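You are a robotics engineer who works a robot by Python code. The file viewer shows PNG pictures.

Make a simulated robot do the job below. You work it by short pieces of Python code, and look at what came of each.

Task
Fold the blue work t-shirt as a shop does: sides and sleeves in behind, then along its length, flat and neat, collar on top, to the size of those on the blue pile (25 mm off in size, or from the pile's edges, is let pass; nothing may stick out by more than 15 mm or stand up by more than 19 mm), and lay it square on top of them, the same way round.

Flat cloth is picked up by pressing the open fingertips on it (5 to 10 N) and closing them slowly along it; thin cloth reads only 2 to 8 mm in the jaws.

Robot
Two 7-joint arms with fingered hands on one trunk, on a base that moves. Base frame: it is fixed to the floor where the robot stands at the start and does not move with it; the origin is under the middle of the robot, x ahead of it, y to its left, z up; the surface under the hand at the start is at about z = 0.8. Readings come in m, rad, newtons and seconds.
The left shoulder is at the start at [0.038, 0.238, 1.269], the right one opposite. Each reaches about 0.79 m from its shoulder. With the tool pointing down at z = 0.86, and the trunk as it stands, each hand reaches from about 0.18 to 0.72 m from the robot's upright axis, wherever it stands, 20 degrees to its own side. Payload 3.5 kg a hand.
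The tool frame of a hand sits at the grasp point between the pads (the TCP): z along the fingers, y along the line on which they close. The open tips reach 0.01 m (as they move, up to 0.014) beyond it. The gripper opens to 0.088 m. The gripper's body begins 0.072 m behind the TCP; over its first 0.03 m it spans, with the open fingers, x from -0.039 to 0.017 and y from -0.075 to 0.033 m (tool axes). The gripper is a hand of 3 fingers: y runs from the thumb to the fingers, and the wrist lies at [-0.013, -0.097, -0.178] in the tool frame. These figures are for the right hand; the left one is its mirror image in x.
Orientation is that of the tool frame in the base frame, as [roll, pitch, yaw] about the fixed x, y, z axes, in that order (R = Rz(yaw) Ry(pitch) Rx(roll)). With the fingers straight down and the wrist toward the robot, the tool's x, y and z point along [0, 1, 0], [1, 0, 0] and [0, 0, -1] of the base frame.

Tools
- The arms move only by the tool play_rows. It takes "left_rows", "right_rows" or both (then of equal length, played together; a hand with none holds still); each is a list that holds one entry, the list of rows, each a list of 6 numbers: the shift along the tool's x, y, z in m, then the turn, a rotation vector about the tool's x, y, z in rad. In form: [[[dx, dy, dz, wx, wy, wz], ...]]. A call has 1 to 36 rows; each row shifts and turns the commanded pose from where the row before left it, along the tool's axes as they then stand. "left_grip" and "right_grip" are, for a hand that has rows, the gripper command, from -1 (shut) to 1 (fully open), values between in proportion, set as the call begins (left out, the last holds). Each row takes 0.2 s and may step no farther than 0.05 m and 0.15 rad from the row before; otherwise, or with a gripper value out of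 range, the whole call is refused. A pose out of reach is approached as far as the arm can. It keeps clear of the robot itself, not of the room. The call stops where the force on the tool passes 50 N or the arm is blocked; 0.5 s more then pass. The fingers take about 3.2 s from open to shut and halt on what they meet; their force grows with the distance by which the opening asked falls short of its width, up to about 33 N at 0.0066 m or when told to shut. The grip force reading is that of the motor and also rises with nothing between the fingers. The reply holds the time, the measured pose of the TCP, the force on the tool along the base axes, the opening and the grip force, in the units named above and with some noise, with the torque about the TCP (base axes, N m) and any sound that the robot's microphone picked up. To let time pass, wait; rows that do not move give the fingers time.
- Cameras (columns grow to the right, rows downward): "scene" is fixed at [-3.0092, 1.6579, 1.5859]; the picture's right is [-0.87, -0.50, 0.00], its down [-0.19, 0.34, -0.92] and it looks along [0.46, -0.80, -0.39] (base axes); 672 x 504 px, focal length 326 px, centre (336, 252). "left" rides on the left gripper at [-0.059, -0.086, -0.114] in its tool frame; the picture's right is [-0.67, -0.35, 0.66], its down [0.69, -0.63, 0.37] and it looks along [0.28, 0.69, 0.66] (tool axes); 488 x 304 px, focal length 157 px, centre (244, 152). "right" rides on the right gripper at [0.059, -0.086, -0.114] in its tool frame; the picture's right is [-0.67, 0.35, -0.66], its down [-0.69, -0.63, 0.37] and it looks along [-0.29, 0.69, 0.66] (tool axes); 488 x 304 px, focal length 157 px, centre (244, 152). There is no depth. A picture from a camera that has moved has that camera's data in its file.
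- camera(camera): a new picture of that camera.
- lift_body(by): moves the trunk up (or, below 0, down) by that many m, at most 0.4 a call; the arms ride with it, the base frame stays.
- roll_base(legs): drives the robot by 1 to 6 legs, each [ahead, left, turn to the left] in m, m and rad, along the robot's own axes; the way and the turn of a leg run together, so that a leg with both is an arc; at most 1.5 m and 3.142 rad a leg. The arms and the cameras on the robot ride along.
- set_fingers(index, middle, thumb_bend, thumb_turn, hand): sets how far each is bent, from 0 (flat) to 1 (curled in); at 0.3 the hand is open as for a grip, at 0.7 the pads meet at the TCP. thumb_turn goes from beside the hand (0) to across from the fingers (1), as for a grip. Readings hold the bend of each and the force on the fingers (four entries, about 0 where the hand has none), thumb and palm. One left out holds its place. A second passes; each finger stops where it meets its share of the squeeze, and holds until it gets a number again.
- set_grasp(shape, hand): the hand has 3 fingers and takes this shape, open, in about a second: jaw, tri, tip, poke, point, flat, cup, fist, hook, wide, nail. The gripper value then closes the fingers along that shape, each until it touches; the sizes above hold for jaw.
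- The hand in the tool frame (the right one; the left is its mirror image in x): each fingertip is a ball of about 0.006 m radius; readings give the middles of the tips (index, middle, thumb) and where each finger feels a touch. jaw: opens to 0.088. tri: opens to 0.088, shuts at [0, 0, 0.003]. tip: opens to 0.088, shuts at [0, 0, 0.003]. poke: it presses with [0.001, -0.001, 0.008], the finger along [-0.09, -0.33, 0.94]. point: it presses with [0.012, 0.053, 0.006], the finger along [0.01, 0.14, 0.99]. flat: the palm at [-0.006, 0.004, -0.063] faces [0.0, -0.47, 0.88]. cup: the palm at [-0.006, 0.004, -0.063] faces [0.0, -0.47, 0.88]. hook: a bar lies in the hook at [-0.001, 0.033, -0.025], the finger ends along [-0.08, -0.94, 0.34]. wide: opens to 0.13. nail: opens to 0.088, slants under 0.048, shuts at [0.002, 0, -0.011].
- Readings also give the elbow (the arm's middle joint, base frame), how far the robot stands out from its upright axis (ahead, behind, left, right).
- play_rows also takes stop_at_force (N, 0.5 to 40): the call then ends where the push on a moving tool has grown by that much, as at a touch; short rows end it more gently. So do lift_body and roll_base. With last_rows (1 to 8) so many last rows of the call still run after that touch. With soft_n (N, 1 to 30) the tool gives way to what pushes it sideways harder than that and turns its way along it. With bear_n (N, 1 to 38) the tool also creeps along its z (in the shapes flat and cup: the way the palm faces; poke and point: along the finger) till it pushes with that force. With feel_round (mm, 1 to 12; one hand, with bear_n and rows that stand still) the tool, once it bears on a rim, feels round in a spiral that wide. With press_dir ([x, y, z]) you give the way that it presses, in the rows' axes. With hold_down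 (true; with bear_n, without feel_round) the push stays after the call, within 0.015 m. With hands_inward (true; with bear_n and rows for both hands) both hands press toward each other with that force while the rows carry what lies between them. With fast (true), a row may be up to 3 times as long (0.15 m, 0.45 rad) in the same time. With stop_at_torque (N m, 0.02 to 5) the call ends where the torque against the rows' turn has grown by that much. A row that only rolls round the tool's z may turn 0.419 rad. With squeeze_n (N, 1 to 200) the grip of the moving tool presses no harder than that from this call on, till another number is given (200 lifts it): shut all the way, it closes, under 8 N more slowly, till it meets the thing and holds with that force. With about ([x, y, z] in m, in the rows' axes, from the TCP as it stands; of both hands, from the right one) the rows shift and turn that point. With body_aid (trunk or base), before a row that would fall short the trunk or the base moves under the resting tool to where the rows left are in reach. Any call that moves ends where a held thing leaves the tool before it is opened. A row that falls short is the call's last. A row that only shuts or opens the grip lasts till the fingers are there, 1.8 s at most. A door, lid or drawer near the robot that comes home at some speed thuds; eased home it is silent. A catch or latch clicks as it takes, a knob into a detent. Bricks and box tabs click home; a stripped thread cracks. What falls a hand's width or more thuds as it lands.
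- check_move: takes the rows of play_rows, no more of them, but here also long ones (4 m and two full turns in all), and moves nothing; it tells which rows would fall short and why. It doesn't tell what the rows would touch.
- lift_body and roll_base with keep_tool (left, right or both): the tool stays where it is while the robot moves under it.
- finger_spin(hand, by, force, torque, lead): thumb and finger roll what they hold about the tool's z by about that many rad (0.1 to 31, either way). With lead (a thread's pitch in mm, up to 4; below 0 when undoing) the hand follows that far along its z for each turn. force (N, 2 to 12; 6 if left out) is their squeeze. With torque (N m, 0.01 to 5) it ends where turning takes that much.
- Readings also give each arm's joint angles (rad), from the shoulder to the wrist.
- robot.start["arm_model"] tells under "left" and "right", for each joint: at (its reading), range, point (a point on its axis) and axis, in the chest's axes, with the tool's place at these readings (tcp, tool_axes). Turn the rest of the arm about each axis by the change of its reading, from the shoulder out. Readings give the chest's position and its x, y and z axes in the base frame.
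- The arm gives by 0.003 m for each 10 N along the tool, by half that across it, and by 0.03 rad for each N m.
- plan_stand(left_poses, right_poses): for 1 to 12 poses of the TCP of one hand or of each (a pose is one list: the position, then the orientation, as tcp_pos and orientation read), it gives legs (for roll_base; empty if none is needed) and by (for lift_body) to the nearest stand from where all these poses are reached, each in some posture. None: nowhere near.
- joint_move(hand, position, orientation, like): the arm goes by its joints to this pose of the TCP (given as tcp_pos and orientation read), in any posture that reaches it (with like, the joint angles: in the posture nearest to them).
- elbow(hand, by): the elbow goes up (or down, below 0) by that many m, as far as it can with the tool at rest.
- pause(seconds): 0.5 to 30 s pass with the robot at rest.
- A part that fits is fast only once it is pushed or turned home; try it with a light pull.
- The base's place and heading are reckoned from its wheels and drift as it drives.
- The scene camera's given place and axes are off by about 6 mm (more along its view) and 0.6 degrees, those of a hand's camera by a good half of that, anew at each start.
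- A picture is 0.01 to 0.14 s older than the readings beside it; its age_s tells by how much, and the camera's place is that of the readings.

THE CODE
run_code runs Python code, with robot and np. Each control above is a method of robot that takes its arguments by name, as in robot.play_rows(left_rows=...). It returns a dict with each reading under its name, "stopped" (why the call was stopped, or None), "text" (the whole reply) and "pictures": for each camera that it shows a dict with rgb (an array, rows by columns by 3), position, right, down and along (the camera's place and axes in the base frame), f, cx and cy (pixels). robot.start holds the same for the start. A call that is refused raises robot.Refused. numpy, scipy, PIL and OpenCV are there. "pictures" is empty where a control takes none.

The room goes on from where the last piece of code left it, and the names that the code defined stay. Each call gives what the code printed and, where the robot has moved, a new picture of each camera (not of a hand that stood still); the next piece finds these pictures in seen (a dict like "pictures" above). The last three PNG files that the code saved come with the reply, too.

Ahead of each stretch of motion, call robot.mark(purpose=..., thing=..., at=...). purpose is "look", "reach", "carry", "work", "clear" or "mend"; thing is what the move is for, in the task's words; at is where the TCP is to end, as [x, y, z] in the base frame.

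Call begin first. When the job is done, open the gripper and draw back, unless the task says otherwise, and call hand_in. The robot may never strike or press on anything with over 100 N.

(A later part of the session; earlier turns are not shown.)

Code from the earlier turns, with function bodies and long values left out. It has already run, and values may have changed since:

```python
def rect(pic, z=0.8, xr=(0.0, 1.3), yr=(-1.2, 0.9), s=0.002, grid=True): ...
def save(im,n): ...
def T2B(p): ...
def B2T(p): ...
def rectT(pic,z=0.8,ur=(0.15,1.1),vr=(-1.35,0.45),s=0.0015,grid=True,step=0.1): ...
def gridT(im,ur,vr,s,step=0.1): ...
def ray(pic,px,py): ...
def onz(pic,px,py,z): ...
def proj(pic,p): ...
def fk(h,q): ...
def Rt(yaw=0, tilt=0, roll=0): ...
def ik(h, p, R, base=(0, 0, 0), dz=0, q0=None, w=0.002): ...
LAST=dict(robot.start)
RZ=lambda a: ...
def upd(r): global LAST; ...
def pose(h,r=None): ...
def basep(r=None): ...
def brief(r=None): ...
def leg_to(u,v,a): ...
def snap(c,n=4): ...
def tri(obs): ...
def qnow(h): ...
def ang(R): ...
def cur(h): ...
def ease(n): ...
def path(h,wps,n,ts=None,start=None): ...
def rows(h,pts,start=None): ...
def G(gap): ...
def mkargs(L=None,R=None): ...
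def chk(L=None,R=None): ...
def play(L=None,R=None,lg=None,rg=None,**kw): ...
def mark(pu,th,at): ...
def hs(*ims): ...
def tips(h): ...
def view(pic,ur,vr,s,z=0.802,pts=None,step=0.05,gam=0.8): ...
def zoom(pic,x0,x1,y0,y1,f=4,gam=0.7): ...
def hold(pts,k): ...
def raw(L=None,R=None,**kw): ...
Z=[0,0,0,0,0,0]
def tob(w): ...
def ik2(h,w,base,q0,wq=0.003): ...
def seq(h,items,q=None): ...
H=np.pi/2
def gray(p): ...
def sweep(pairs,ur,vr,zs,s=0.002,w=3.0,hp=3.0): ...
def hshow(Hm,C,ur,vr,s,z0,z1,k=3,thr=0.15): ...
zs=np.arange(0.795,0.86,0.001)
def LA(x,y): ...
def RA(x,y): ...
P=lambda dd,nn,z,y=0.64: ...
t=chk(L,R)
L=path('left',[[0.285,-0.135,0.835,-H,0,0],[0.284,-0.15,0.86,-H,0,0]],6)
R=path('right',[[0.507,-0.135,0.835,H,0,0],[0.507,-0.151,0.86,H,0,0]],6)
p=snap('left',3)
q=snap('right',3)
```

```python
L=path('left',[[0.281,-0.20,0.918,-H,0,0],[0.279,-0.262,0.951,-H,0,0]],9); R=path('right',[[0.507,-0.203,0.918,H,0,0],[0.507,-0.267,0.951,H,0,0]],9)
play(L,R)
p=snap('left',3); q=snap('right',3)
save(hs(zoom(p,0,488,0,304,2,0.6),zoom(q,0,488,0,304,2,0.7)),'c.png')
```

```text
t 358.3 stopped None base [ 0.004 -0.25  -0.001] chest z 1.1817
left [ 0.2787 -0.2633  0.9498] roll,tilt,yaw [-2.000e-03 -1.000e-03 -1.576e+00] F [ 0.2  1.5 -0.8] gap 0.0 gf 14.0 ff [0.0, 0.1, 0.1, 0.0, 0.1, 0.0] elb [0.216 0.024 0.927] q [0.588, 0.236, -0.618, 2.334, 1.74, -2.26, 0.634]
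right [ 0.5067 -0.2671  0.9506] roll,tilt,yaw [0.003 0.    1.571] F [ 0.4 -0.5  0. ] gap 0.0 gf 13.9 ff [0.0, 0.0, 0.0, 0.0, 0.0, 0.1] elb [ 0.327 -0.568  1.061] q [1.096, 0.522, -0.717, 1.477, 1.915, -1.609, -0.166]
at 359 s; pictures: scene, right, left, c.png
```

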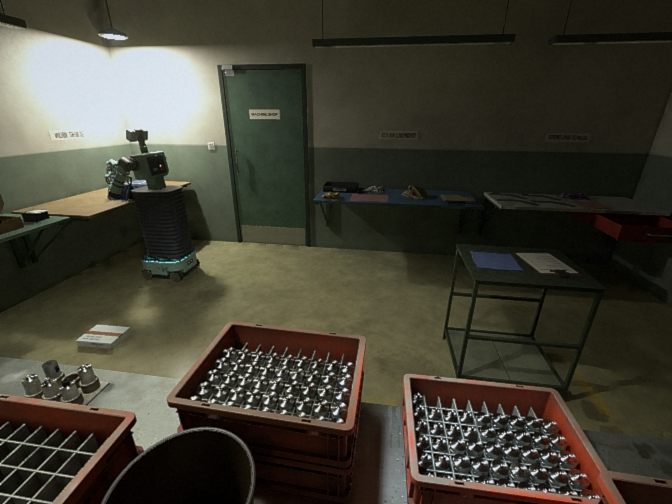

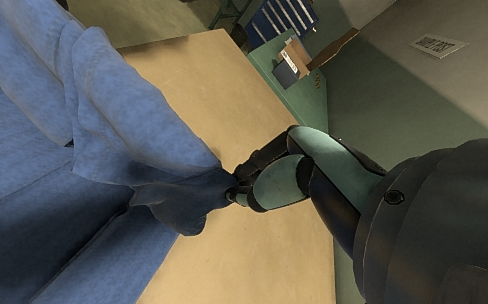

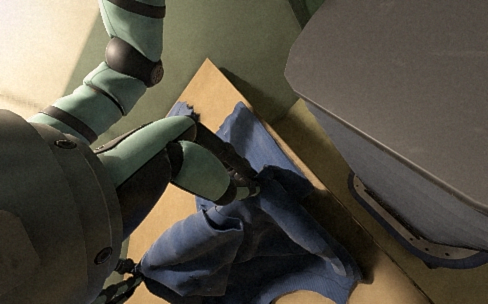

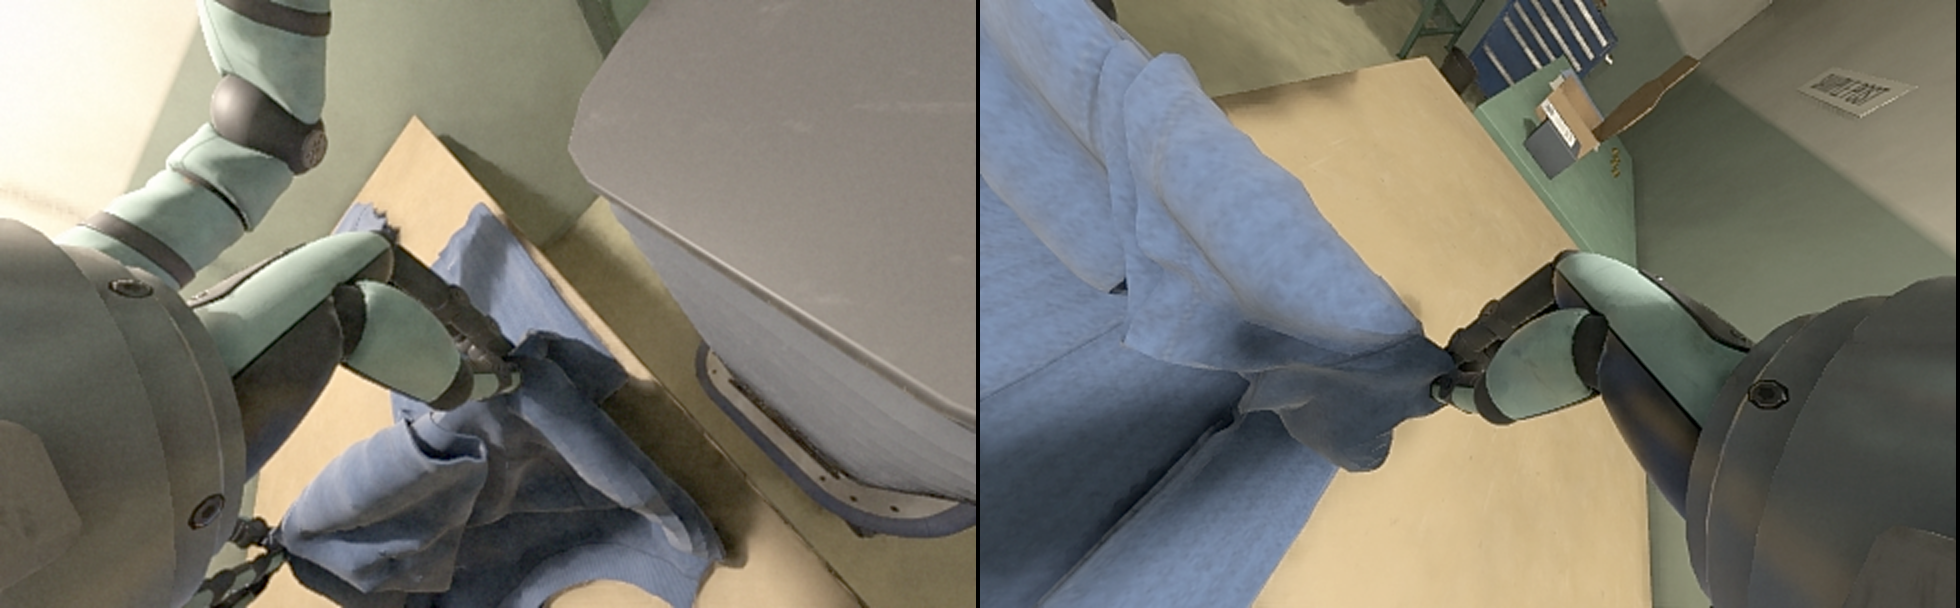

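```python
L=path('left',[[0.277,-0.341,0.922,-H,0,0],[0.276,-0.391,0.875,-H,0,0],[0.276,-0.410,0.85,-H,0,0]],12); R=path('right',[[0.506,-0.348,0.922,H,0,0],[0.506,-0.399,0.875,H,0,0],[0.505,-0.418,0.85,H,0,0]],12)
t=chk(L,R)
if 'short' not in t:
    play(L,R)
    p=snap('left',3); q=snap('right',3)
    save(hs(zoom(p,0,488,0,304,2,0.6),zoom(q,0,488,0,304,2,0.7)),'c.png')
    save(hs(view(p,(0.2,0.58),(-0.65,-0.2),0.0006,z=0.815),view(q,(0.2,0.58),(-0.65,-0.2),0.0006,z=0.815)),'b.png')
```

```text
left_rows max step 0.021 0.001
right_rows max step 0.021 0.001
every row is in reach
left fingertips at the last pose, as now bent (base frame): [[0.399, -0.285, 0.848], [0.409, -0.282, 0.847], [0.399, -0.272, 0.847]]
right fingertips at the last pose, as now bent (base frame): [[0.615, -0.212, 0.847], [0.627, -0.208, 0.846], [0.625, -0.221, 0.847]]
t 362.1 stopped None base [ 0.004 -0.25  -0.001] chest z 1.1815
left [ 0.2774 -0.4094  0.8504] roll,tilt,yaw [-0.002 -0.002 -1.567] F [-0.2 -0.2 -1.2] gap 0.0 gf 14.6 ff [0.1, 0.0, 0.1, 0.1, 0.1, 0.0] elb [ 0.253 -0.038  0.952] q [0.796, 0.096, -1.087, 1.82, 1.175, -1.524, 0.393]
right [ 0.5053 -0.4188  0.85  ] roll,tilt,yaw [-0.005 -0.004  1.571] F [-0.9 -0.4  2.9] gap 0.0 gf 13.8 ff [0.0, 0.0, 0.0, 0.0, 0.0, 0.0] elb [ 0.26  -0.645  1.017] q [0.78, 0.714, -0.579, 1.436, 1.958, -1.593, -0.579]
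at 366 s; pictures: scene, right, left, c.png, b.png
```

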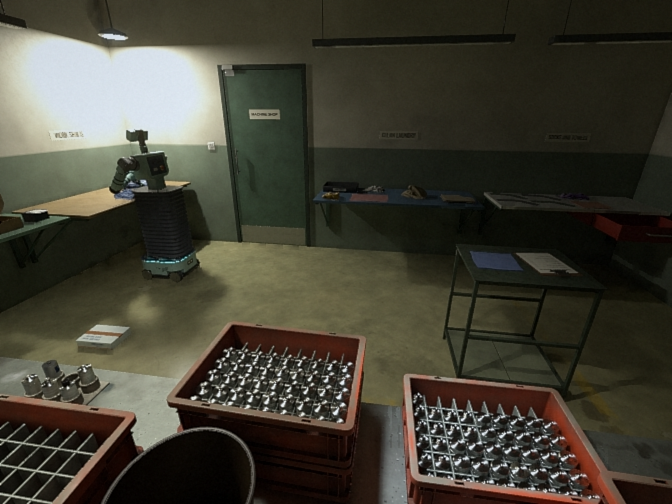

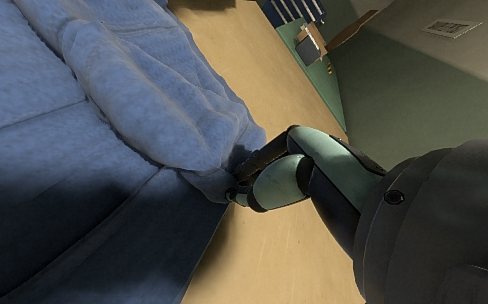

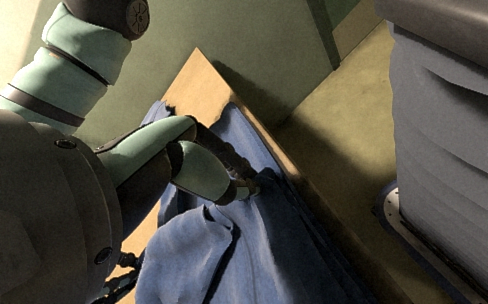

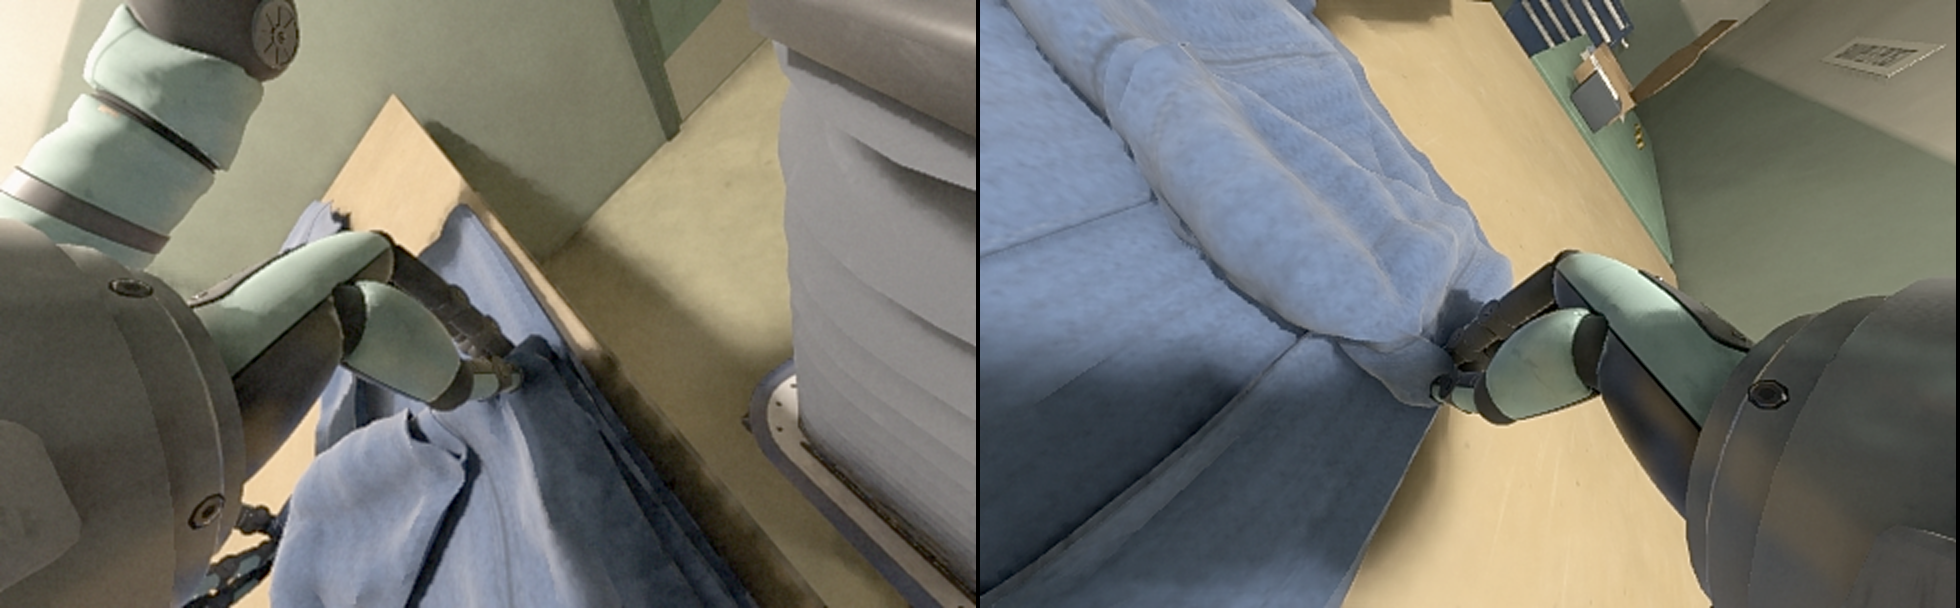

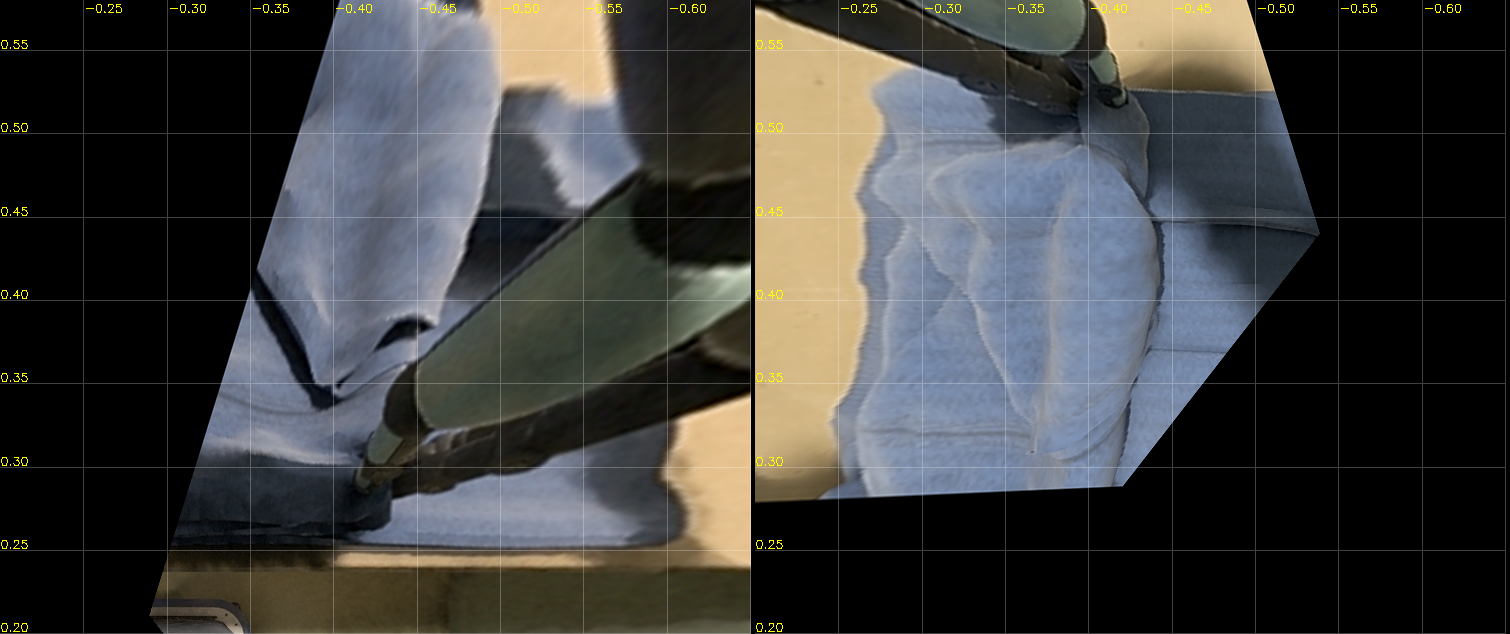

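```python
L=path('left',[[0.276,-0.414,0.84,-H,0,0]],3); R=path('right',[[0.505,-0.422,0.84,H,0,0]],3)
play(L,R)
mark('clear','blue work t-shirt',[0.30,-0.25,0.94])
play(hold(L[-1:],3),hold(R[-1:],3),lg=0.03,rg=0.03)
L=path('left',[[0.276,-0.414,0.885,-H,0,0],[0.29,-0.33,0.935,-1.3,0,0],[0.31,-0.22,0.945,-1.0,0,0]],13); R=path('right',[[0.507,-0.422,0.885,H,0,0],[0.51,-0.41,0.93,H,0,0],[0.51,-0.39,0.945,H,0,0]],13)
t=chk(L,R)
if 'short' not in t:
    play(L,R)
    La=snap('left',4); Ra=snap('right',4)
    save(hs(zoom(La,150,440,20,280,3.3,0.7),zoom(Ra,20,300,20,280,3.3,0.7)),'c.png')
    save(hs(view(La,(0.2,0.58),(-0.65,-0.2),0.0006,z=0.82),view(Ra,(0.2,0.58),(-0.65,-0.2),0.0006,z=0.82)),'b.png')
```

```text
t 367.5 stopped None base [ 0.004 -0.25  -0.001] chest z 1.1815
left [ 0.2759 -0.4145  0.8406] roll,tilt,yaw [-0.002 -0.002 -1.567] F [-0.3  1.9 -0.5] gap 0.0 gf 13.9 ff [0.0, 0.1, 0.0, 0.0, 0.0, 0.0] elb [ 0.249 -0.041  0.949] q [0.784, 0.082, -1.101, 1.789, 1.148, -1.494, 0.368]
right [ 0.5051 -0.422   0.8404] roll,tilt,yaw [-0.002  0.008  1.571] F [ 0.9 -0.8  1.9] gap 0.0 gf 13.8 ff [0.1, 0.0, 0.1, 0.0, 0.0, 0.0] elb [ 0.257 -0.644  1.013] q [0.764, 0.705, -0.574, 1.412, 1.958, -1.585, -0.616]
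t 368.7 stopped None base [ 0.004 -0.25  -0.001] chest z 1.1815
left [ 0.2761 -0.4131  0.8394] roll,tilt,yaw [ 0.003  0.002 -1.572] F [-1.1  1.7 -2.9] gap 0.0302 gf 0.0 ff [0.1, 0.0, 0.0, 0.0, 0.0, 0.0] elb [ 0.248 -0.039  0.948] q [0.78, 0.087, -1.103, 1.794, 1.143, -1.487, 0.358]
right [ 0.5049 -0.4221  0.8396] roll,tilt,yaw [ 0.007 -0.002  1.571] F [ 1.3 -1.7  2.4] gap 0.0307 gf 0.1 ff [0.0, 0.0, 0.0, 0.1, 0.0, 0.0] elb [ 0.258 -0.644  1.014] q [0.771, 0.703, -0.581, 1.407, 1.958, -1.592, -0.607]
left_rows max step 0.031 0.091
right_rows max step 0.013 0.002
every row is in reach
left fingertips at the last pose, as now bent (base frame): [[0.382, -0.113, 0.942], [0.39, -0.102, 0.942], [0.35, -0.084, 0.943]]
right fingertips at the last pose, as now bent (base frame): [[0.602, -0.166, 0.941], [0.615, -0.161, 0.942], [0.622, -0.204, 0.943]]
t 372.6 stopped None base [ 0.004 -0.25  -0.001] chest z 1.1816
left [ 0.3102 -0.2196  0.9445] roll,tilt,yaw [-0.002  0.002 -0.998] F [ 0.   1.5 -1.2] gap 0.031 gf 0.1 ff [0.0, 0.0, 0.1, 0.0, 0.1, 0.1] elb [0.251 0.125 0.994] q [0.745, 0.644, -0.815, 2.482, 1.347, -1.862, 1.122]
right [ 0.5096 -0.3888  0.945 ] roll,tilt,yaw [-0.002 -0.002  1.571] F [ 0.6 -0.8 -0.3] gap 0.0307 gf 0.0 ff [0.0, 0.0, 0.0, 0.1, 0.0, 0.0] elb [ 0.29  -0.647  1.064] q [0.958, 0.775, -0.613, 1.546, 2.091, -1.676, -0.335]
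at 373 s; pictures: scene, right, left, c.png, b.png
```

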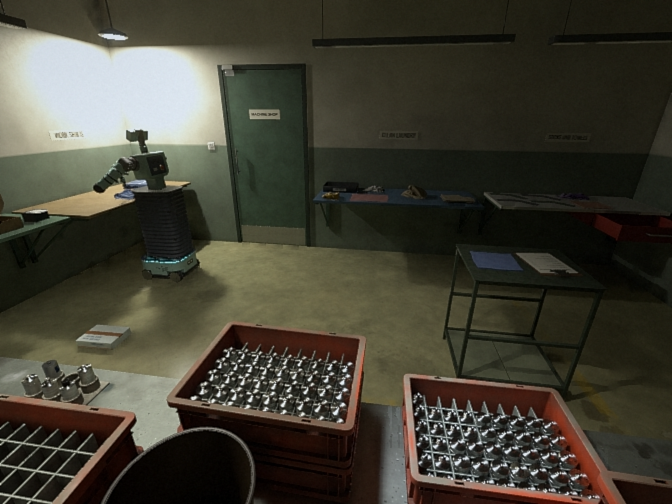

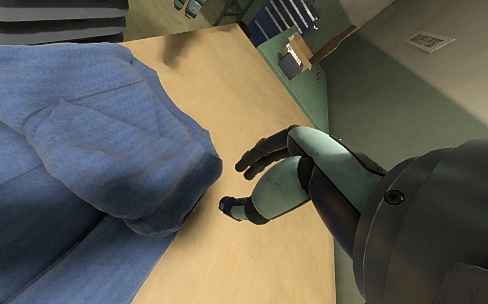

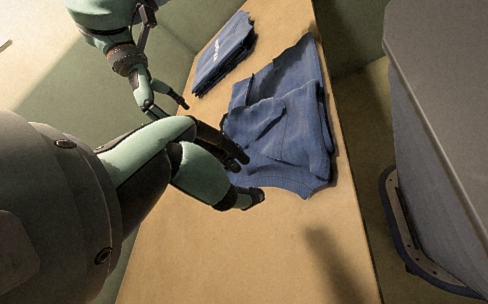

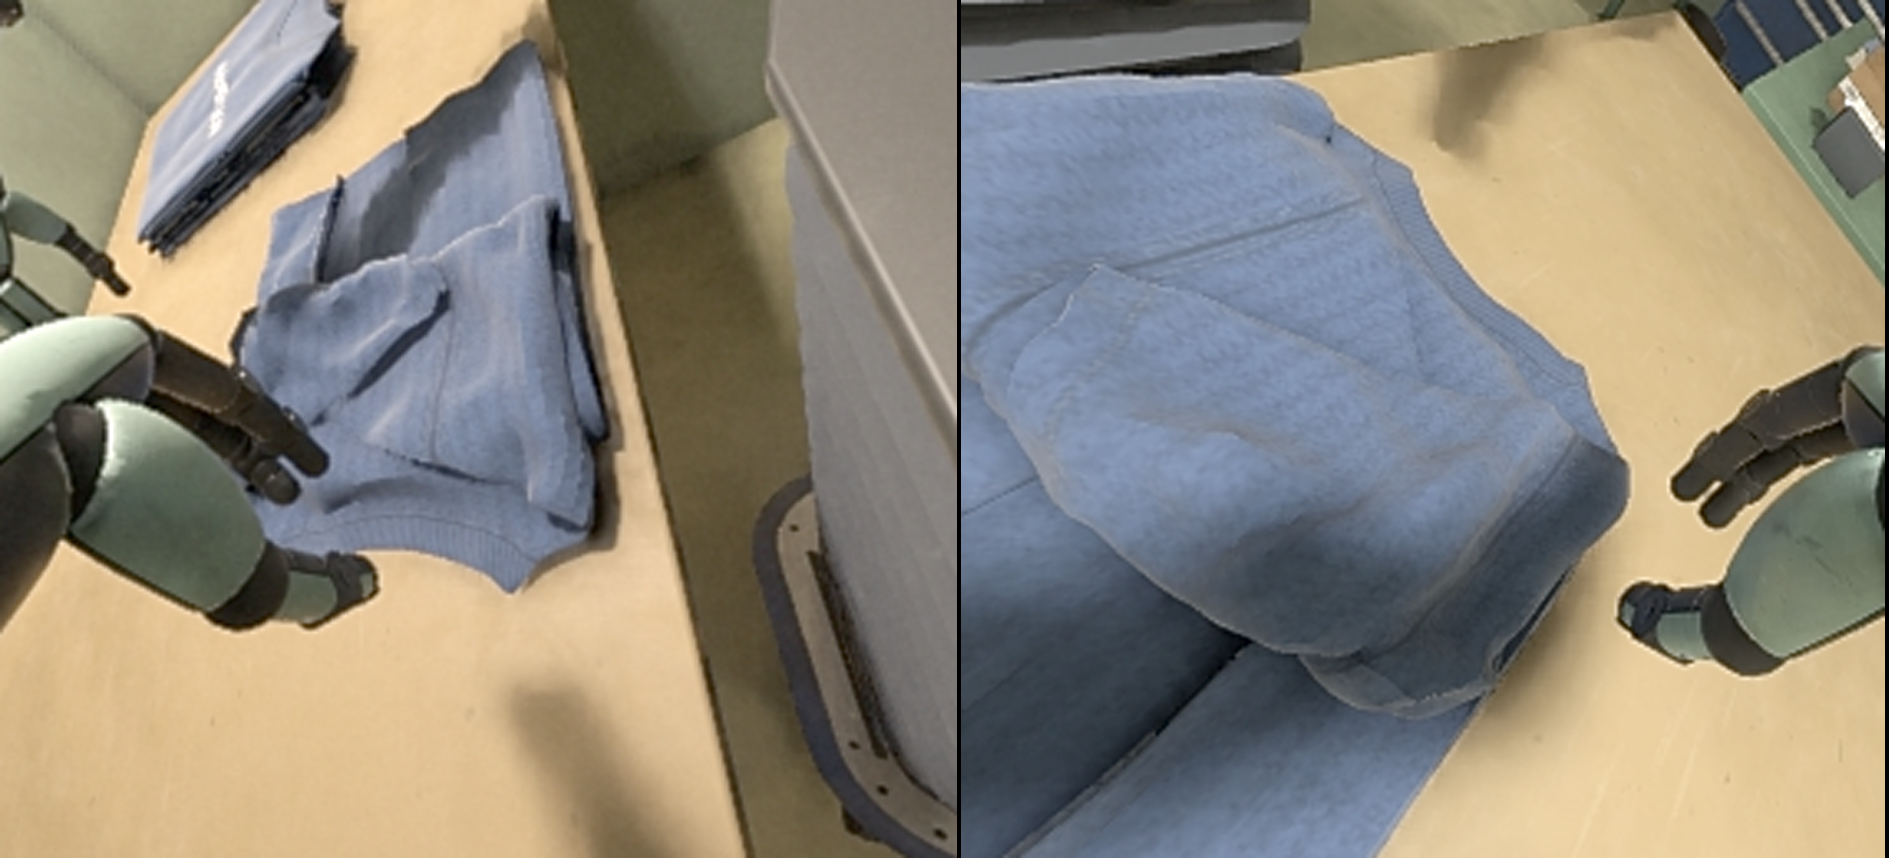

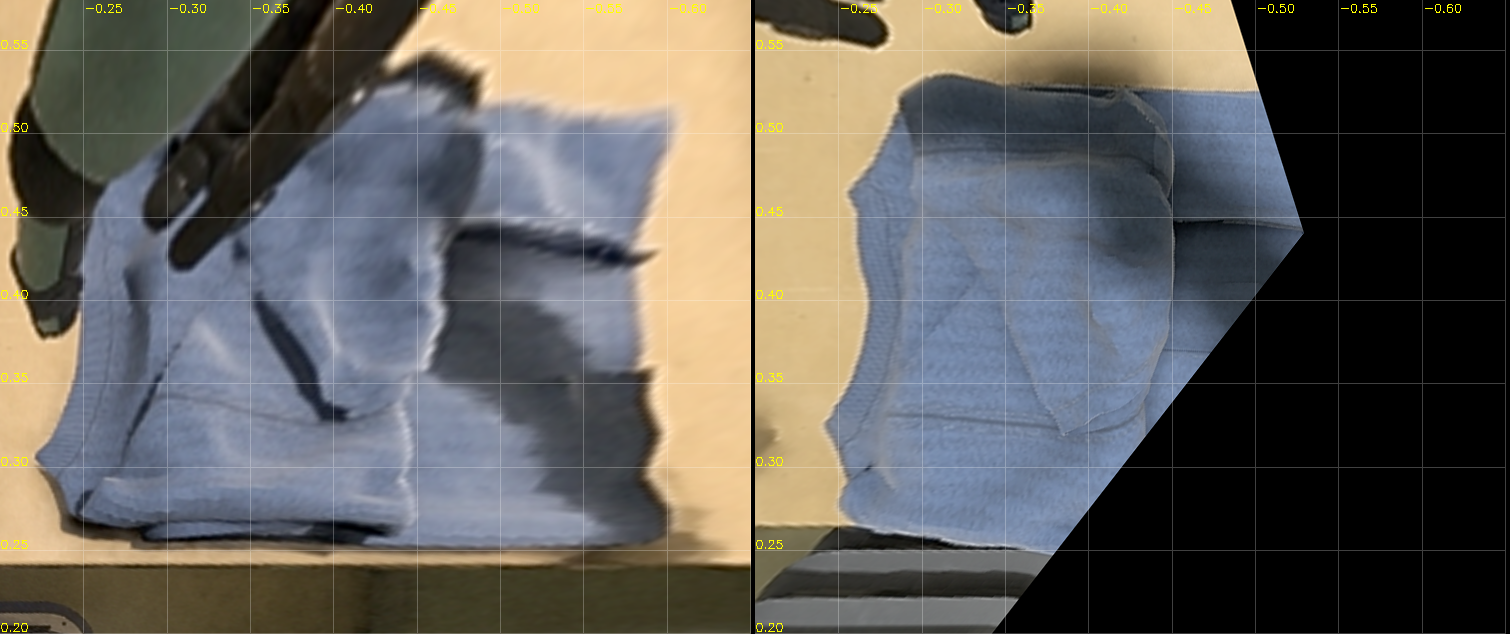

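```python
mark('reach','shoulders of the blue work t-shirt',[0.285,-0.26,0.83])
upd(robot.roll_base(legs=[leg_to(0.004,-0.395,0.0)],keep_tool='both')); brief()
L=path('left',[[0.30,-0.19,0.885,-1.15,0,0]],7); R=path('right',[[0.55,-0.29,0.90,H,0,0]],7)
t=chk(L,R)
if 'short' not in t:
    play(L,R)
    Lb=snap('left',4); Rb=snap('right',4)
    save(hs(zoom(Lb,130,420,0,260,3.3,0.7),zoom(Rb,20,300,60,304,3.3,0.7)),'c.png')
    save(hs(view(Lb,(0.2,0.58),(-0.5,-0.2),0.0005,z=0.82),view(Rb,(0.2,0.58),(-0.5,-0.2),0.0005,z=0.82)),'b.png')
```

```text
t 373.9 stopped None base [ 0.003 -0.272 -0.004] chest z 1.1816
left [ 0.3099 -0.2193  0.9451] roll,tilt,yaw [-0.002  0.002 -0.998] F [ 1.6  0.5 -0.4] gap 0.031 gf 0.1 ff [0.1, 0.0, 0.1, 0.0, 0.0, 0.0] elb [0.239 0.126 0.999] q [0.703, 0.721, -0.764, 2.517, 1.37, -1.817, 1.068]
right [ 0.5095 -0.3881  0.9452] roll,tilt,yaw [-0.002 -0.004  1.571] F [1.8 0.5 0.2] gap 0.0307 gf 0.0 ff [0.0, 0.0, 0.1, 0.0, 0.0, 0.0] elb [ 0.297 -0.657  1.063] q [0.983, 0.735, -0.637, 1.545, 2.056, -1.656, -0.304]
left_rows max step 0.013 0.03
right_rows max step 0.022 0.001
every row is in reach
left fingertips at the last pose, as now bent (base frame): [[0.359, -0.092, 0.882], [0.369, -0.082, 0.882], [0.333, -0.058, 0.883]]
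right fingertips at the last pose, as now bent (base frame): [[0.605, -0.06, 0.896], [0.618, -0.055, 0.897], [0.625, -0.098, 0.898]]
t 376.2 stopped None base [ 0.003 -0.272 -0.004] chest z 1.1816
left [ 0.2998 -0.1911  0.8849] roll,tilt,yaw [-0.002  0.006 -1.147] F [-0.   1.1  0.3] gap 0.031 gf 0.0 ff [0.1, 0.0, 0.0, 0.1, 0.1, 0.1] elb [0.171 0.159 0.978] q [0.45, 0.801, -0.73, 2.456, 1.257, -1.543, 0.592]
right [ 0.55   -0.2897  0.9003] roll,tilt,yaw [-0.002 -0.002  1.571] F [-0.1  0.7  1.5] gap 0.0307 gf 0.1 ff [0.1, 0.0, 0.0, 0.0, 0.0, 0.0] elb [ 0.331 -0.559  1.054] q [1.108, 0.414, -0.719, 1.168, 1.868, -1.543, -0.424]
at 376 s; pictures: scene, right, left, c.png, b.png
```

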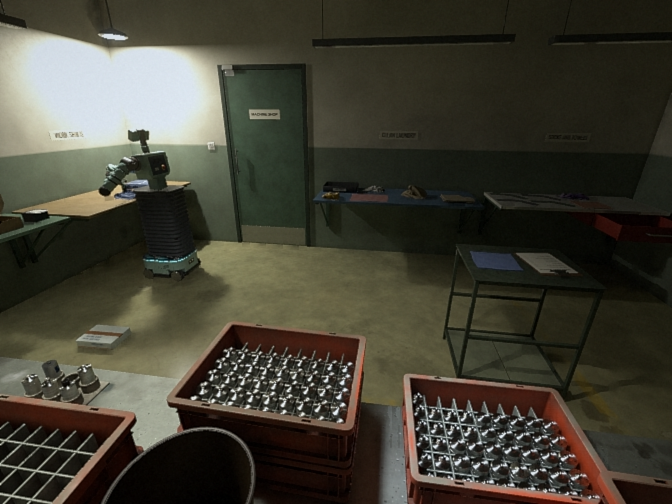

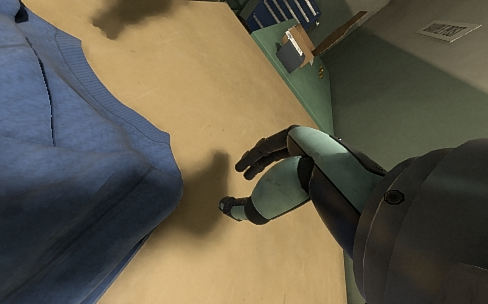

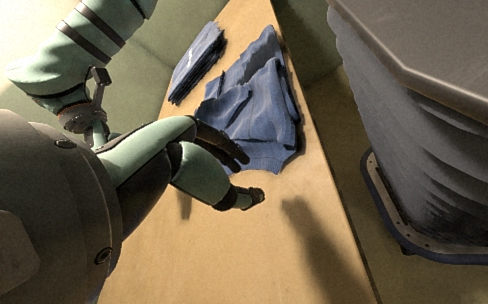

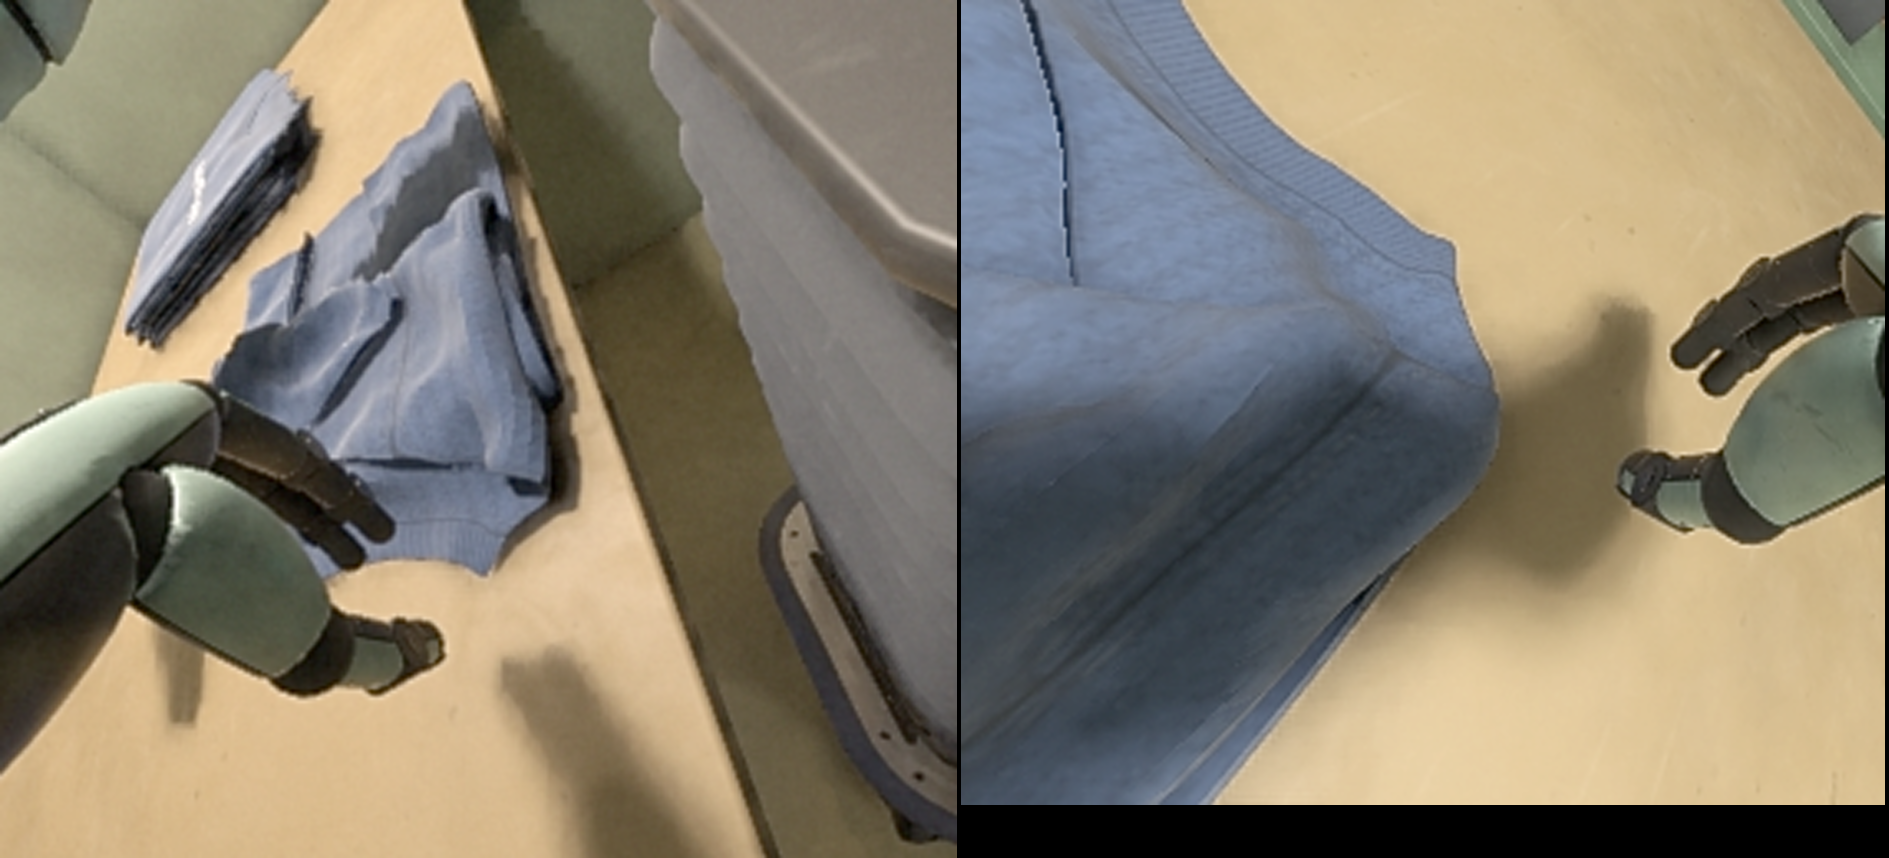

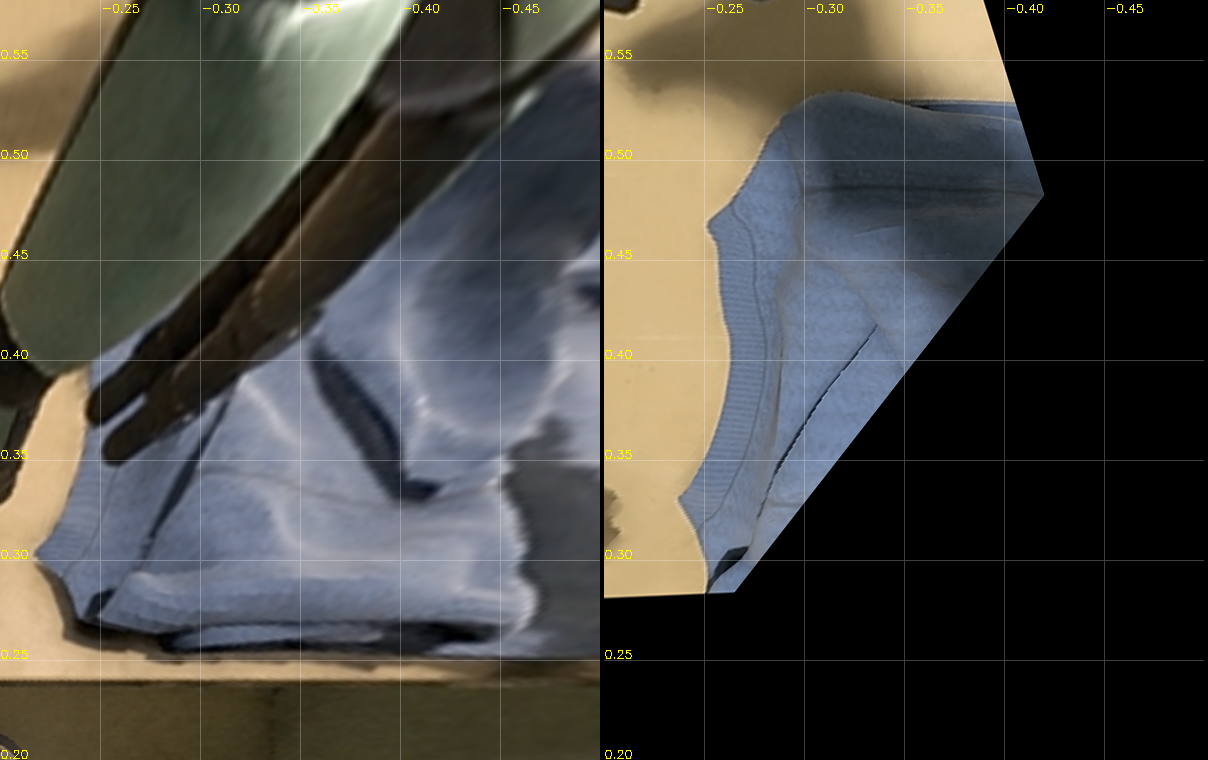

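```python
fRa=lambda x,y:(Ra,20+(x-961)/3.3,20+y/3.3); fRb=lambda x,y:(Rb,20+(x-961)/3.3,60+y/3.3)
fLa=lambda x,y:(La,150+x/3.3,20+y/3.3); fLb=lambda x,y:(Lb,130+x/3.3,y/3.3)
print('far collar tip',tri([fRa(1582,367),fRb(1452,243)]).round(4))
print('far seam top',tri([fRa(1577,435),fRb(1397,353)]).round(4))
print('far shoulder',tri([fRa(1625,465),fRb(1495,392)]).round(4))
print('near collar tip',tri([fLa(513,594),fLb(487,576)]).round(4))
print('near shoulder',tri([fLa(590,530),fLb(548,497)]).round(4))
print('near fold corner',tri([fLa(603,437),fLb(556,405)]).round(4))
print('near crease corner',tri([fLa(553,203),fLb(488,195)]).round(4))
print('near hem corner',tri([fLa(528,42),fLb(463,83)]).round(4))
ur,vr=(0.24,0.56),(-0.47,-0.22)
Hm,C=sweep([(Ra,Rb)],ur,vr,zs); Hm2,C2=sweep([(La,Lb)],ur,vr,zs)
save(hs(hshow(Hm,C,ur,vr,0.002,0.8,0.86,k=5),hshow(Hm2,C2,ur,vr,0.002,0.8,0.86,k=5)),'h.png')
save(hs(zoom(Lb,240,320,60,190,7,0.6),zoom(La,270,350,70,205,7,0.6)),'c.png')
```

```text
far collar tip [ 0.4651 -0.2392  0.801 ]
far seam top [ 0.4853 -0.3039  0.8309]
far shoulder [ 0.5195 -0.2889  0.8214]
near collar tip [ 0.3102 -0.2233  0.8055]
near shoulder [ 0.274  -0.249   0.8062]
near fold corner [ 0.2615 -0.2935  0.8044]
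near crease corner [ 0.2573 -0.4182  0.8369]
near hem corner [ 0.2583 -0.5986  0.8179]
at 376 s; pictures: h.png, c.png
```

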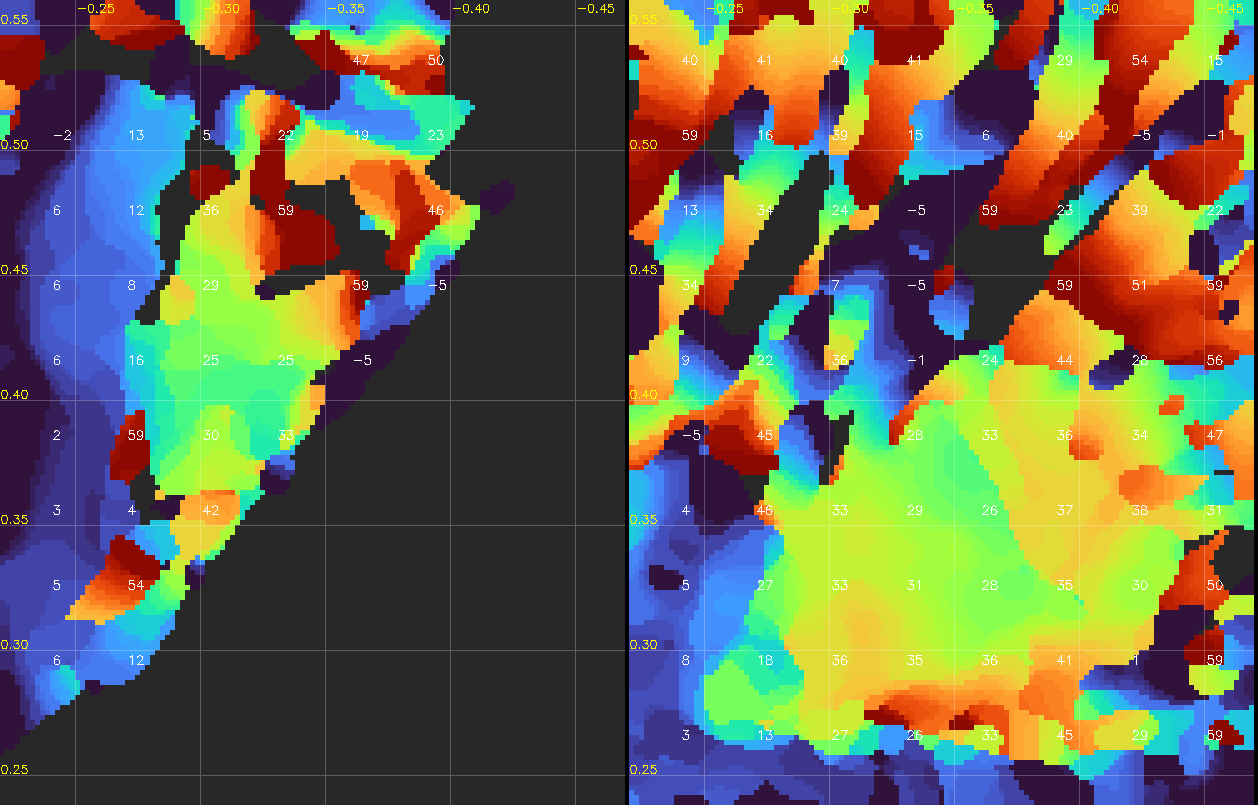

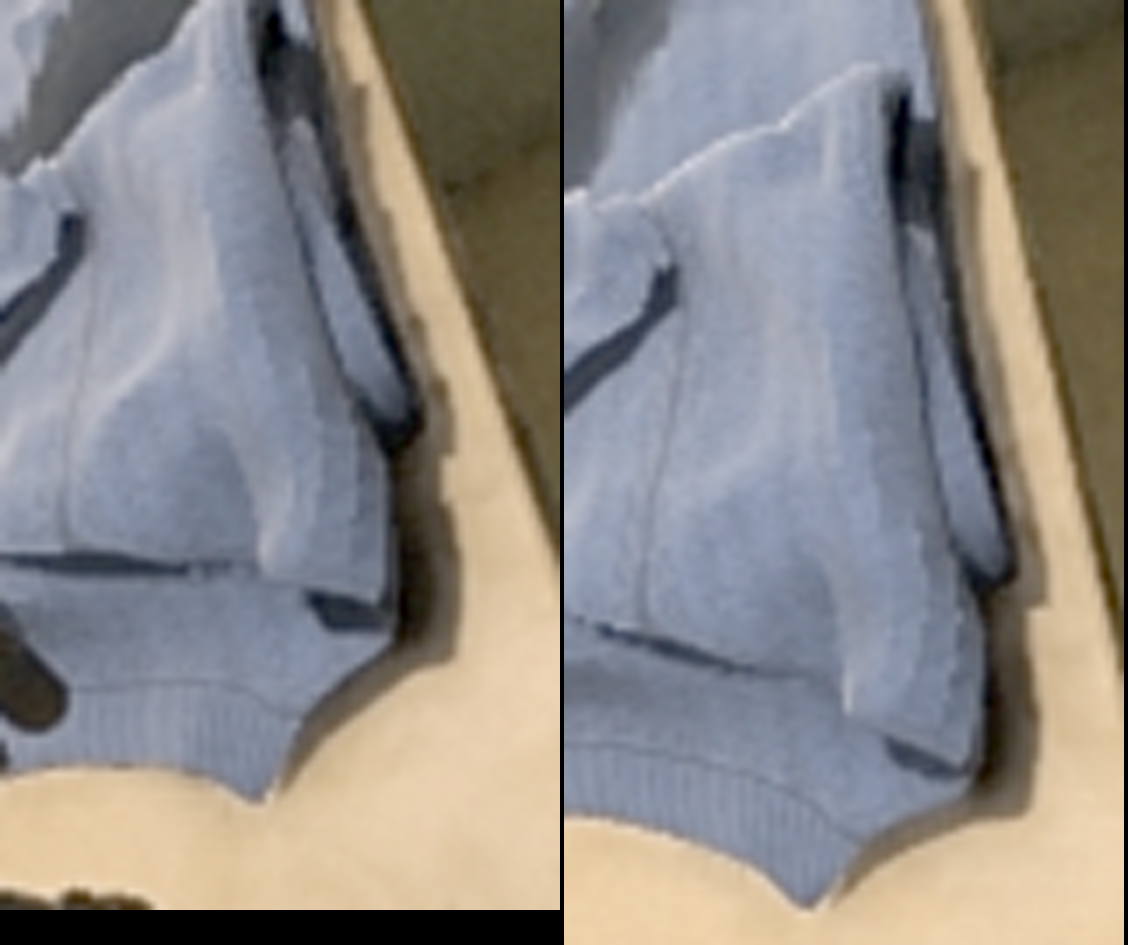

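```python
L=path('left',[[0.281,-0.251,0.852,-H,0,0]],7); R=path('right',[[0.511,-0.283,0.858,H,0,0]],7)
t=chk(L,R)
if 'short' not in t:
    play(L,R)
    r=upd(robot.roll_base(legs=[leg_to(0.004,-0.39,0.0)],keep_tool='both')); brief(); print(r['text'][:300])
    p=snap('left',3); q=snap('right',3)
    save(hs(view(p,(0.22,0.40),(-0.35,-0.19),0.00025,z=0.818,pts=tips('left'),step=0.02),view(q,(0.40,0.58),(-0.37,-0.21),0.00025,z=0.824,pts=tips('right'),step=0.02)),'b.png')
```

```text
left_rows max step 0.014 0.082
right_rows max step 0.011 0.001
every row is in reach
left fingertips at the last pose, as now bent (base frame): [[0.354, -0.157, 0.849], [0.367, -0.152, 0.849], [0.344, -0.115, 0.85]]
right fingertips at the last pose, as now bent (base frame): [[0.566, -0.067, 0.854], [0.579, -0.062, 0.855], [0.586, -0.105, 0.856]]
t 378.1 stopped None base [ 0.003 -0.272 -0.004] chest z 1.1817
left [ 0.2809 -0.2513  0.852 ] roll,tilt,yaw [-0.004 -0.007 -1.576] F [ 0.2  2.2 -0.4] gap 0.031 gf 0.1 ff [0.0, 0.0, 0.0, 0.0, 0.0, 0.0] elb [0.208 0.109 0.962] q [0.576, 0.634, -0.908, 2.255, 1.388, -1.508, 0.204]
right [ 0.5111 -0.2832  0.8582] roll,tilt,yaw [0.    0.006 1.569] F [-0.2 -0.7  1.4] gap 0.0307 gf 0.0 ff [0.1, 0.0, 0.1, 0.0, 0.0, 0.0] elb [ 0.307 -0.573  1.02 ] q [0.976, 0.426, -0.754, 1.323, 1.763, -1.456, -0.393]
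t 381.3 stopped None base [ 0.005 -0.396  0.002] chest z 1.1813
left [ 0.2803 -0.2535  0.8515] roll,tilt,yaw [-0.003 -0.007 -1.571] F [ 0.  -2.5 -1.2] gap 0.031 gf 0.1 ff [0.1, 0.0, 0.0, 0.0, 0.1, 0.0] elb [0.141 0.086 1.017] q [0.367, 1.014, -0.689, 2.349, 1.597, -1.319, -0.15]
right [ 0.511  -0.2855  0.8577] roll,tilt,yaw [0.    0.006 1.574] F [ 0.1 -1.4  0.8] gap 0.0307 gf 0.1 ff [0.0, 0.1, 0.0, 0.1, 0.0, 0.0] elb [ 0.326 -0.595  1.036] q [1.129, 0.138, -0.815, 1.035, 1.641, -1.349, -0.379]
t: 381.3
left_tcp_pos: [0.3518, -0.1381, 0.8515]
left_orientation: [-3.135, 0.003, 0.361]
left_wrist_force: [0.9, -2.3, -1.2]
left_torque: [0.25, -0.03, 0.15]
left_finger_gap: 0.031
left_grasp_force: 0.1
left_shape: jaw
left_bend: [0.57, 0.56, 0.55, 1.0]
left_finger forces: [0.1, 0.0, 0.0, 0.0, 0.1,
at 381 s; pictures: scene, right, left, b.png
```

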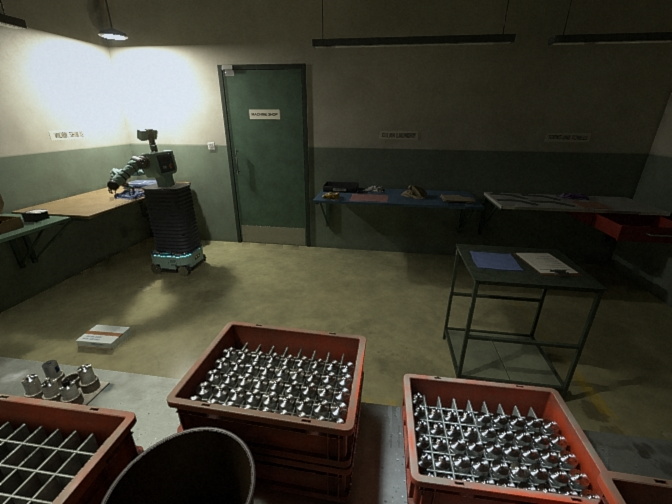

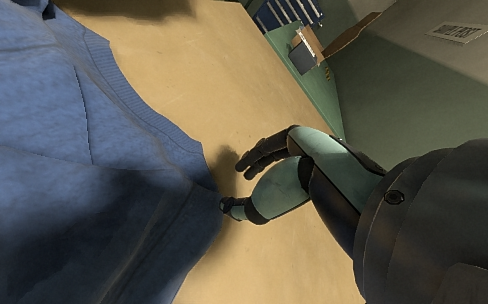

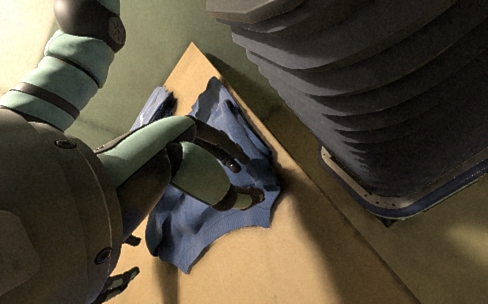

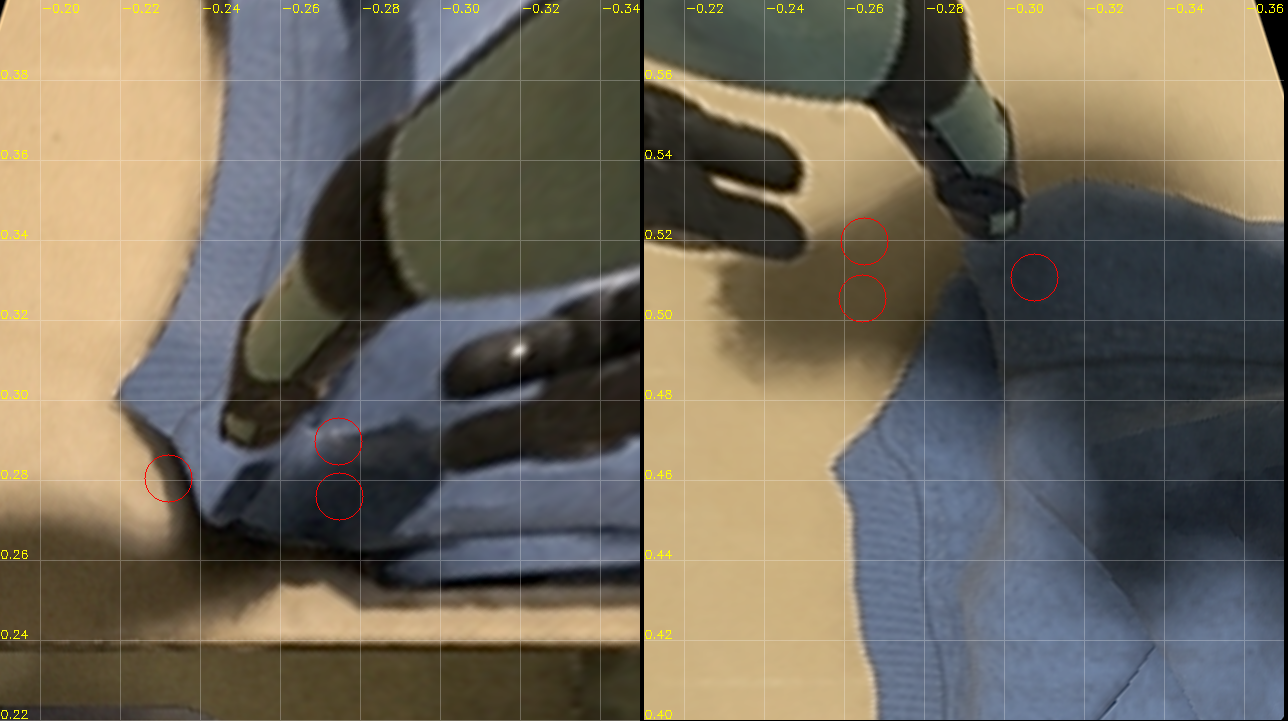

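```python
save(hs(zoom(p,120,220,190,290,9,0.55),zoom(q,150,260,140,260,7.5,0.55)),'c.png')
```

```text
at 381 s; pictures: c.png
```

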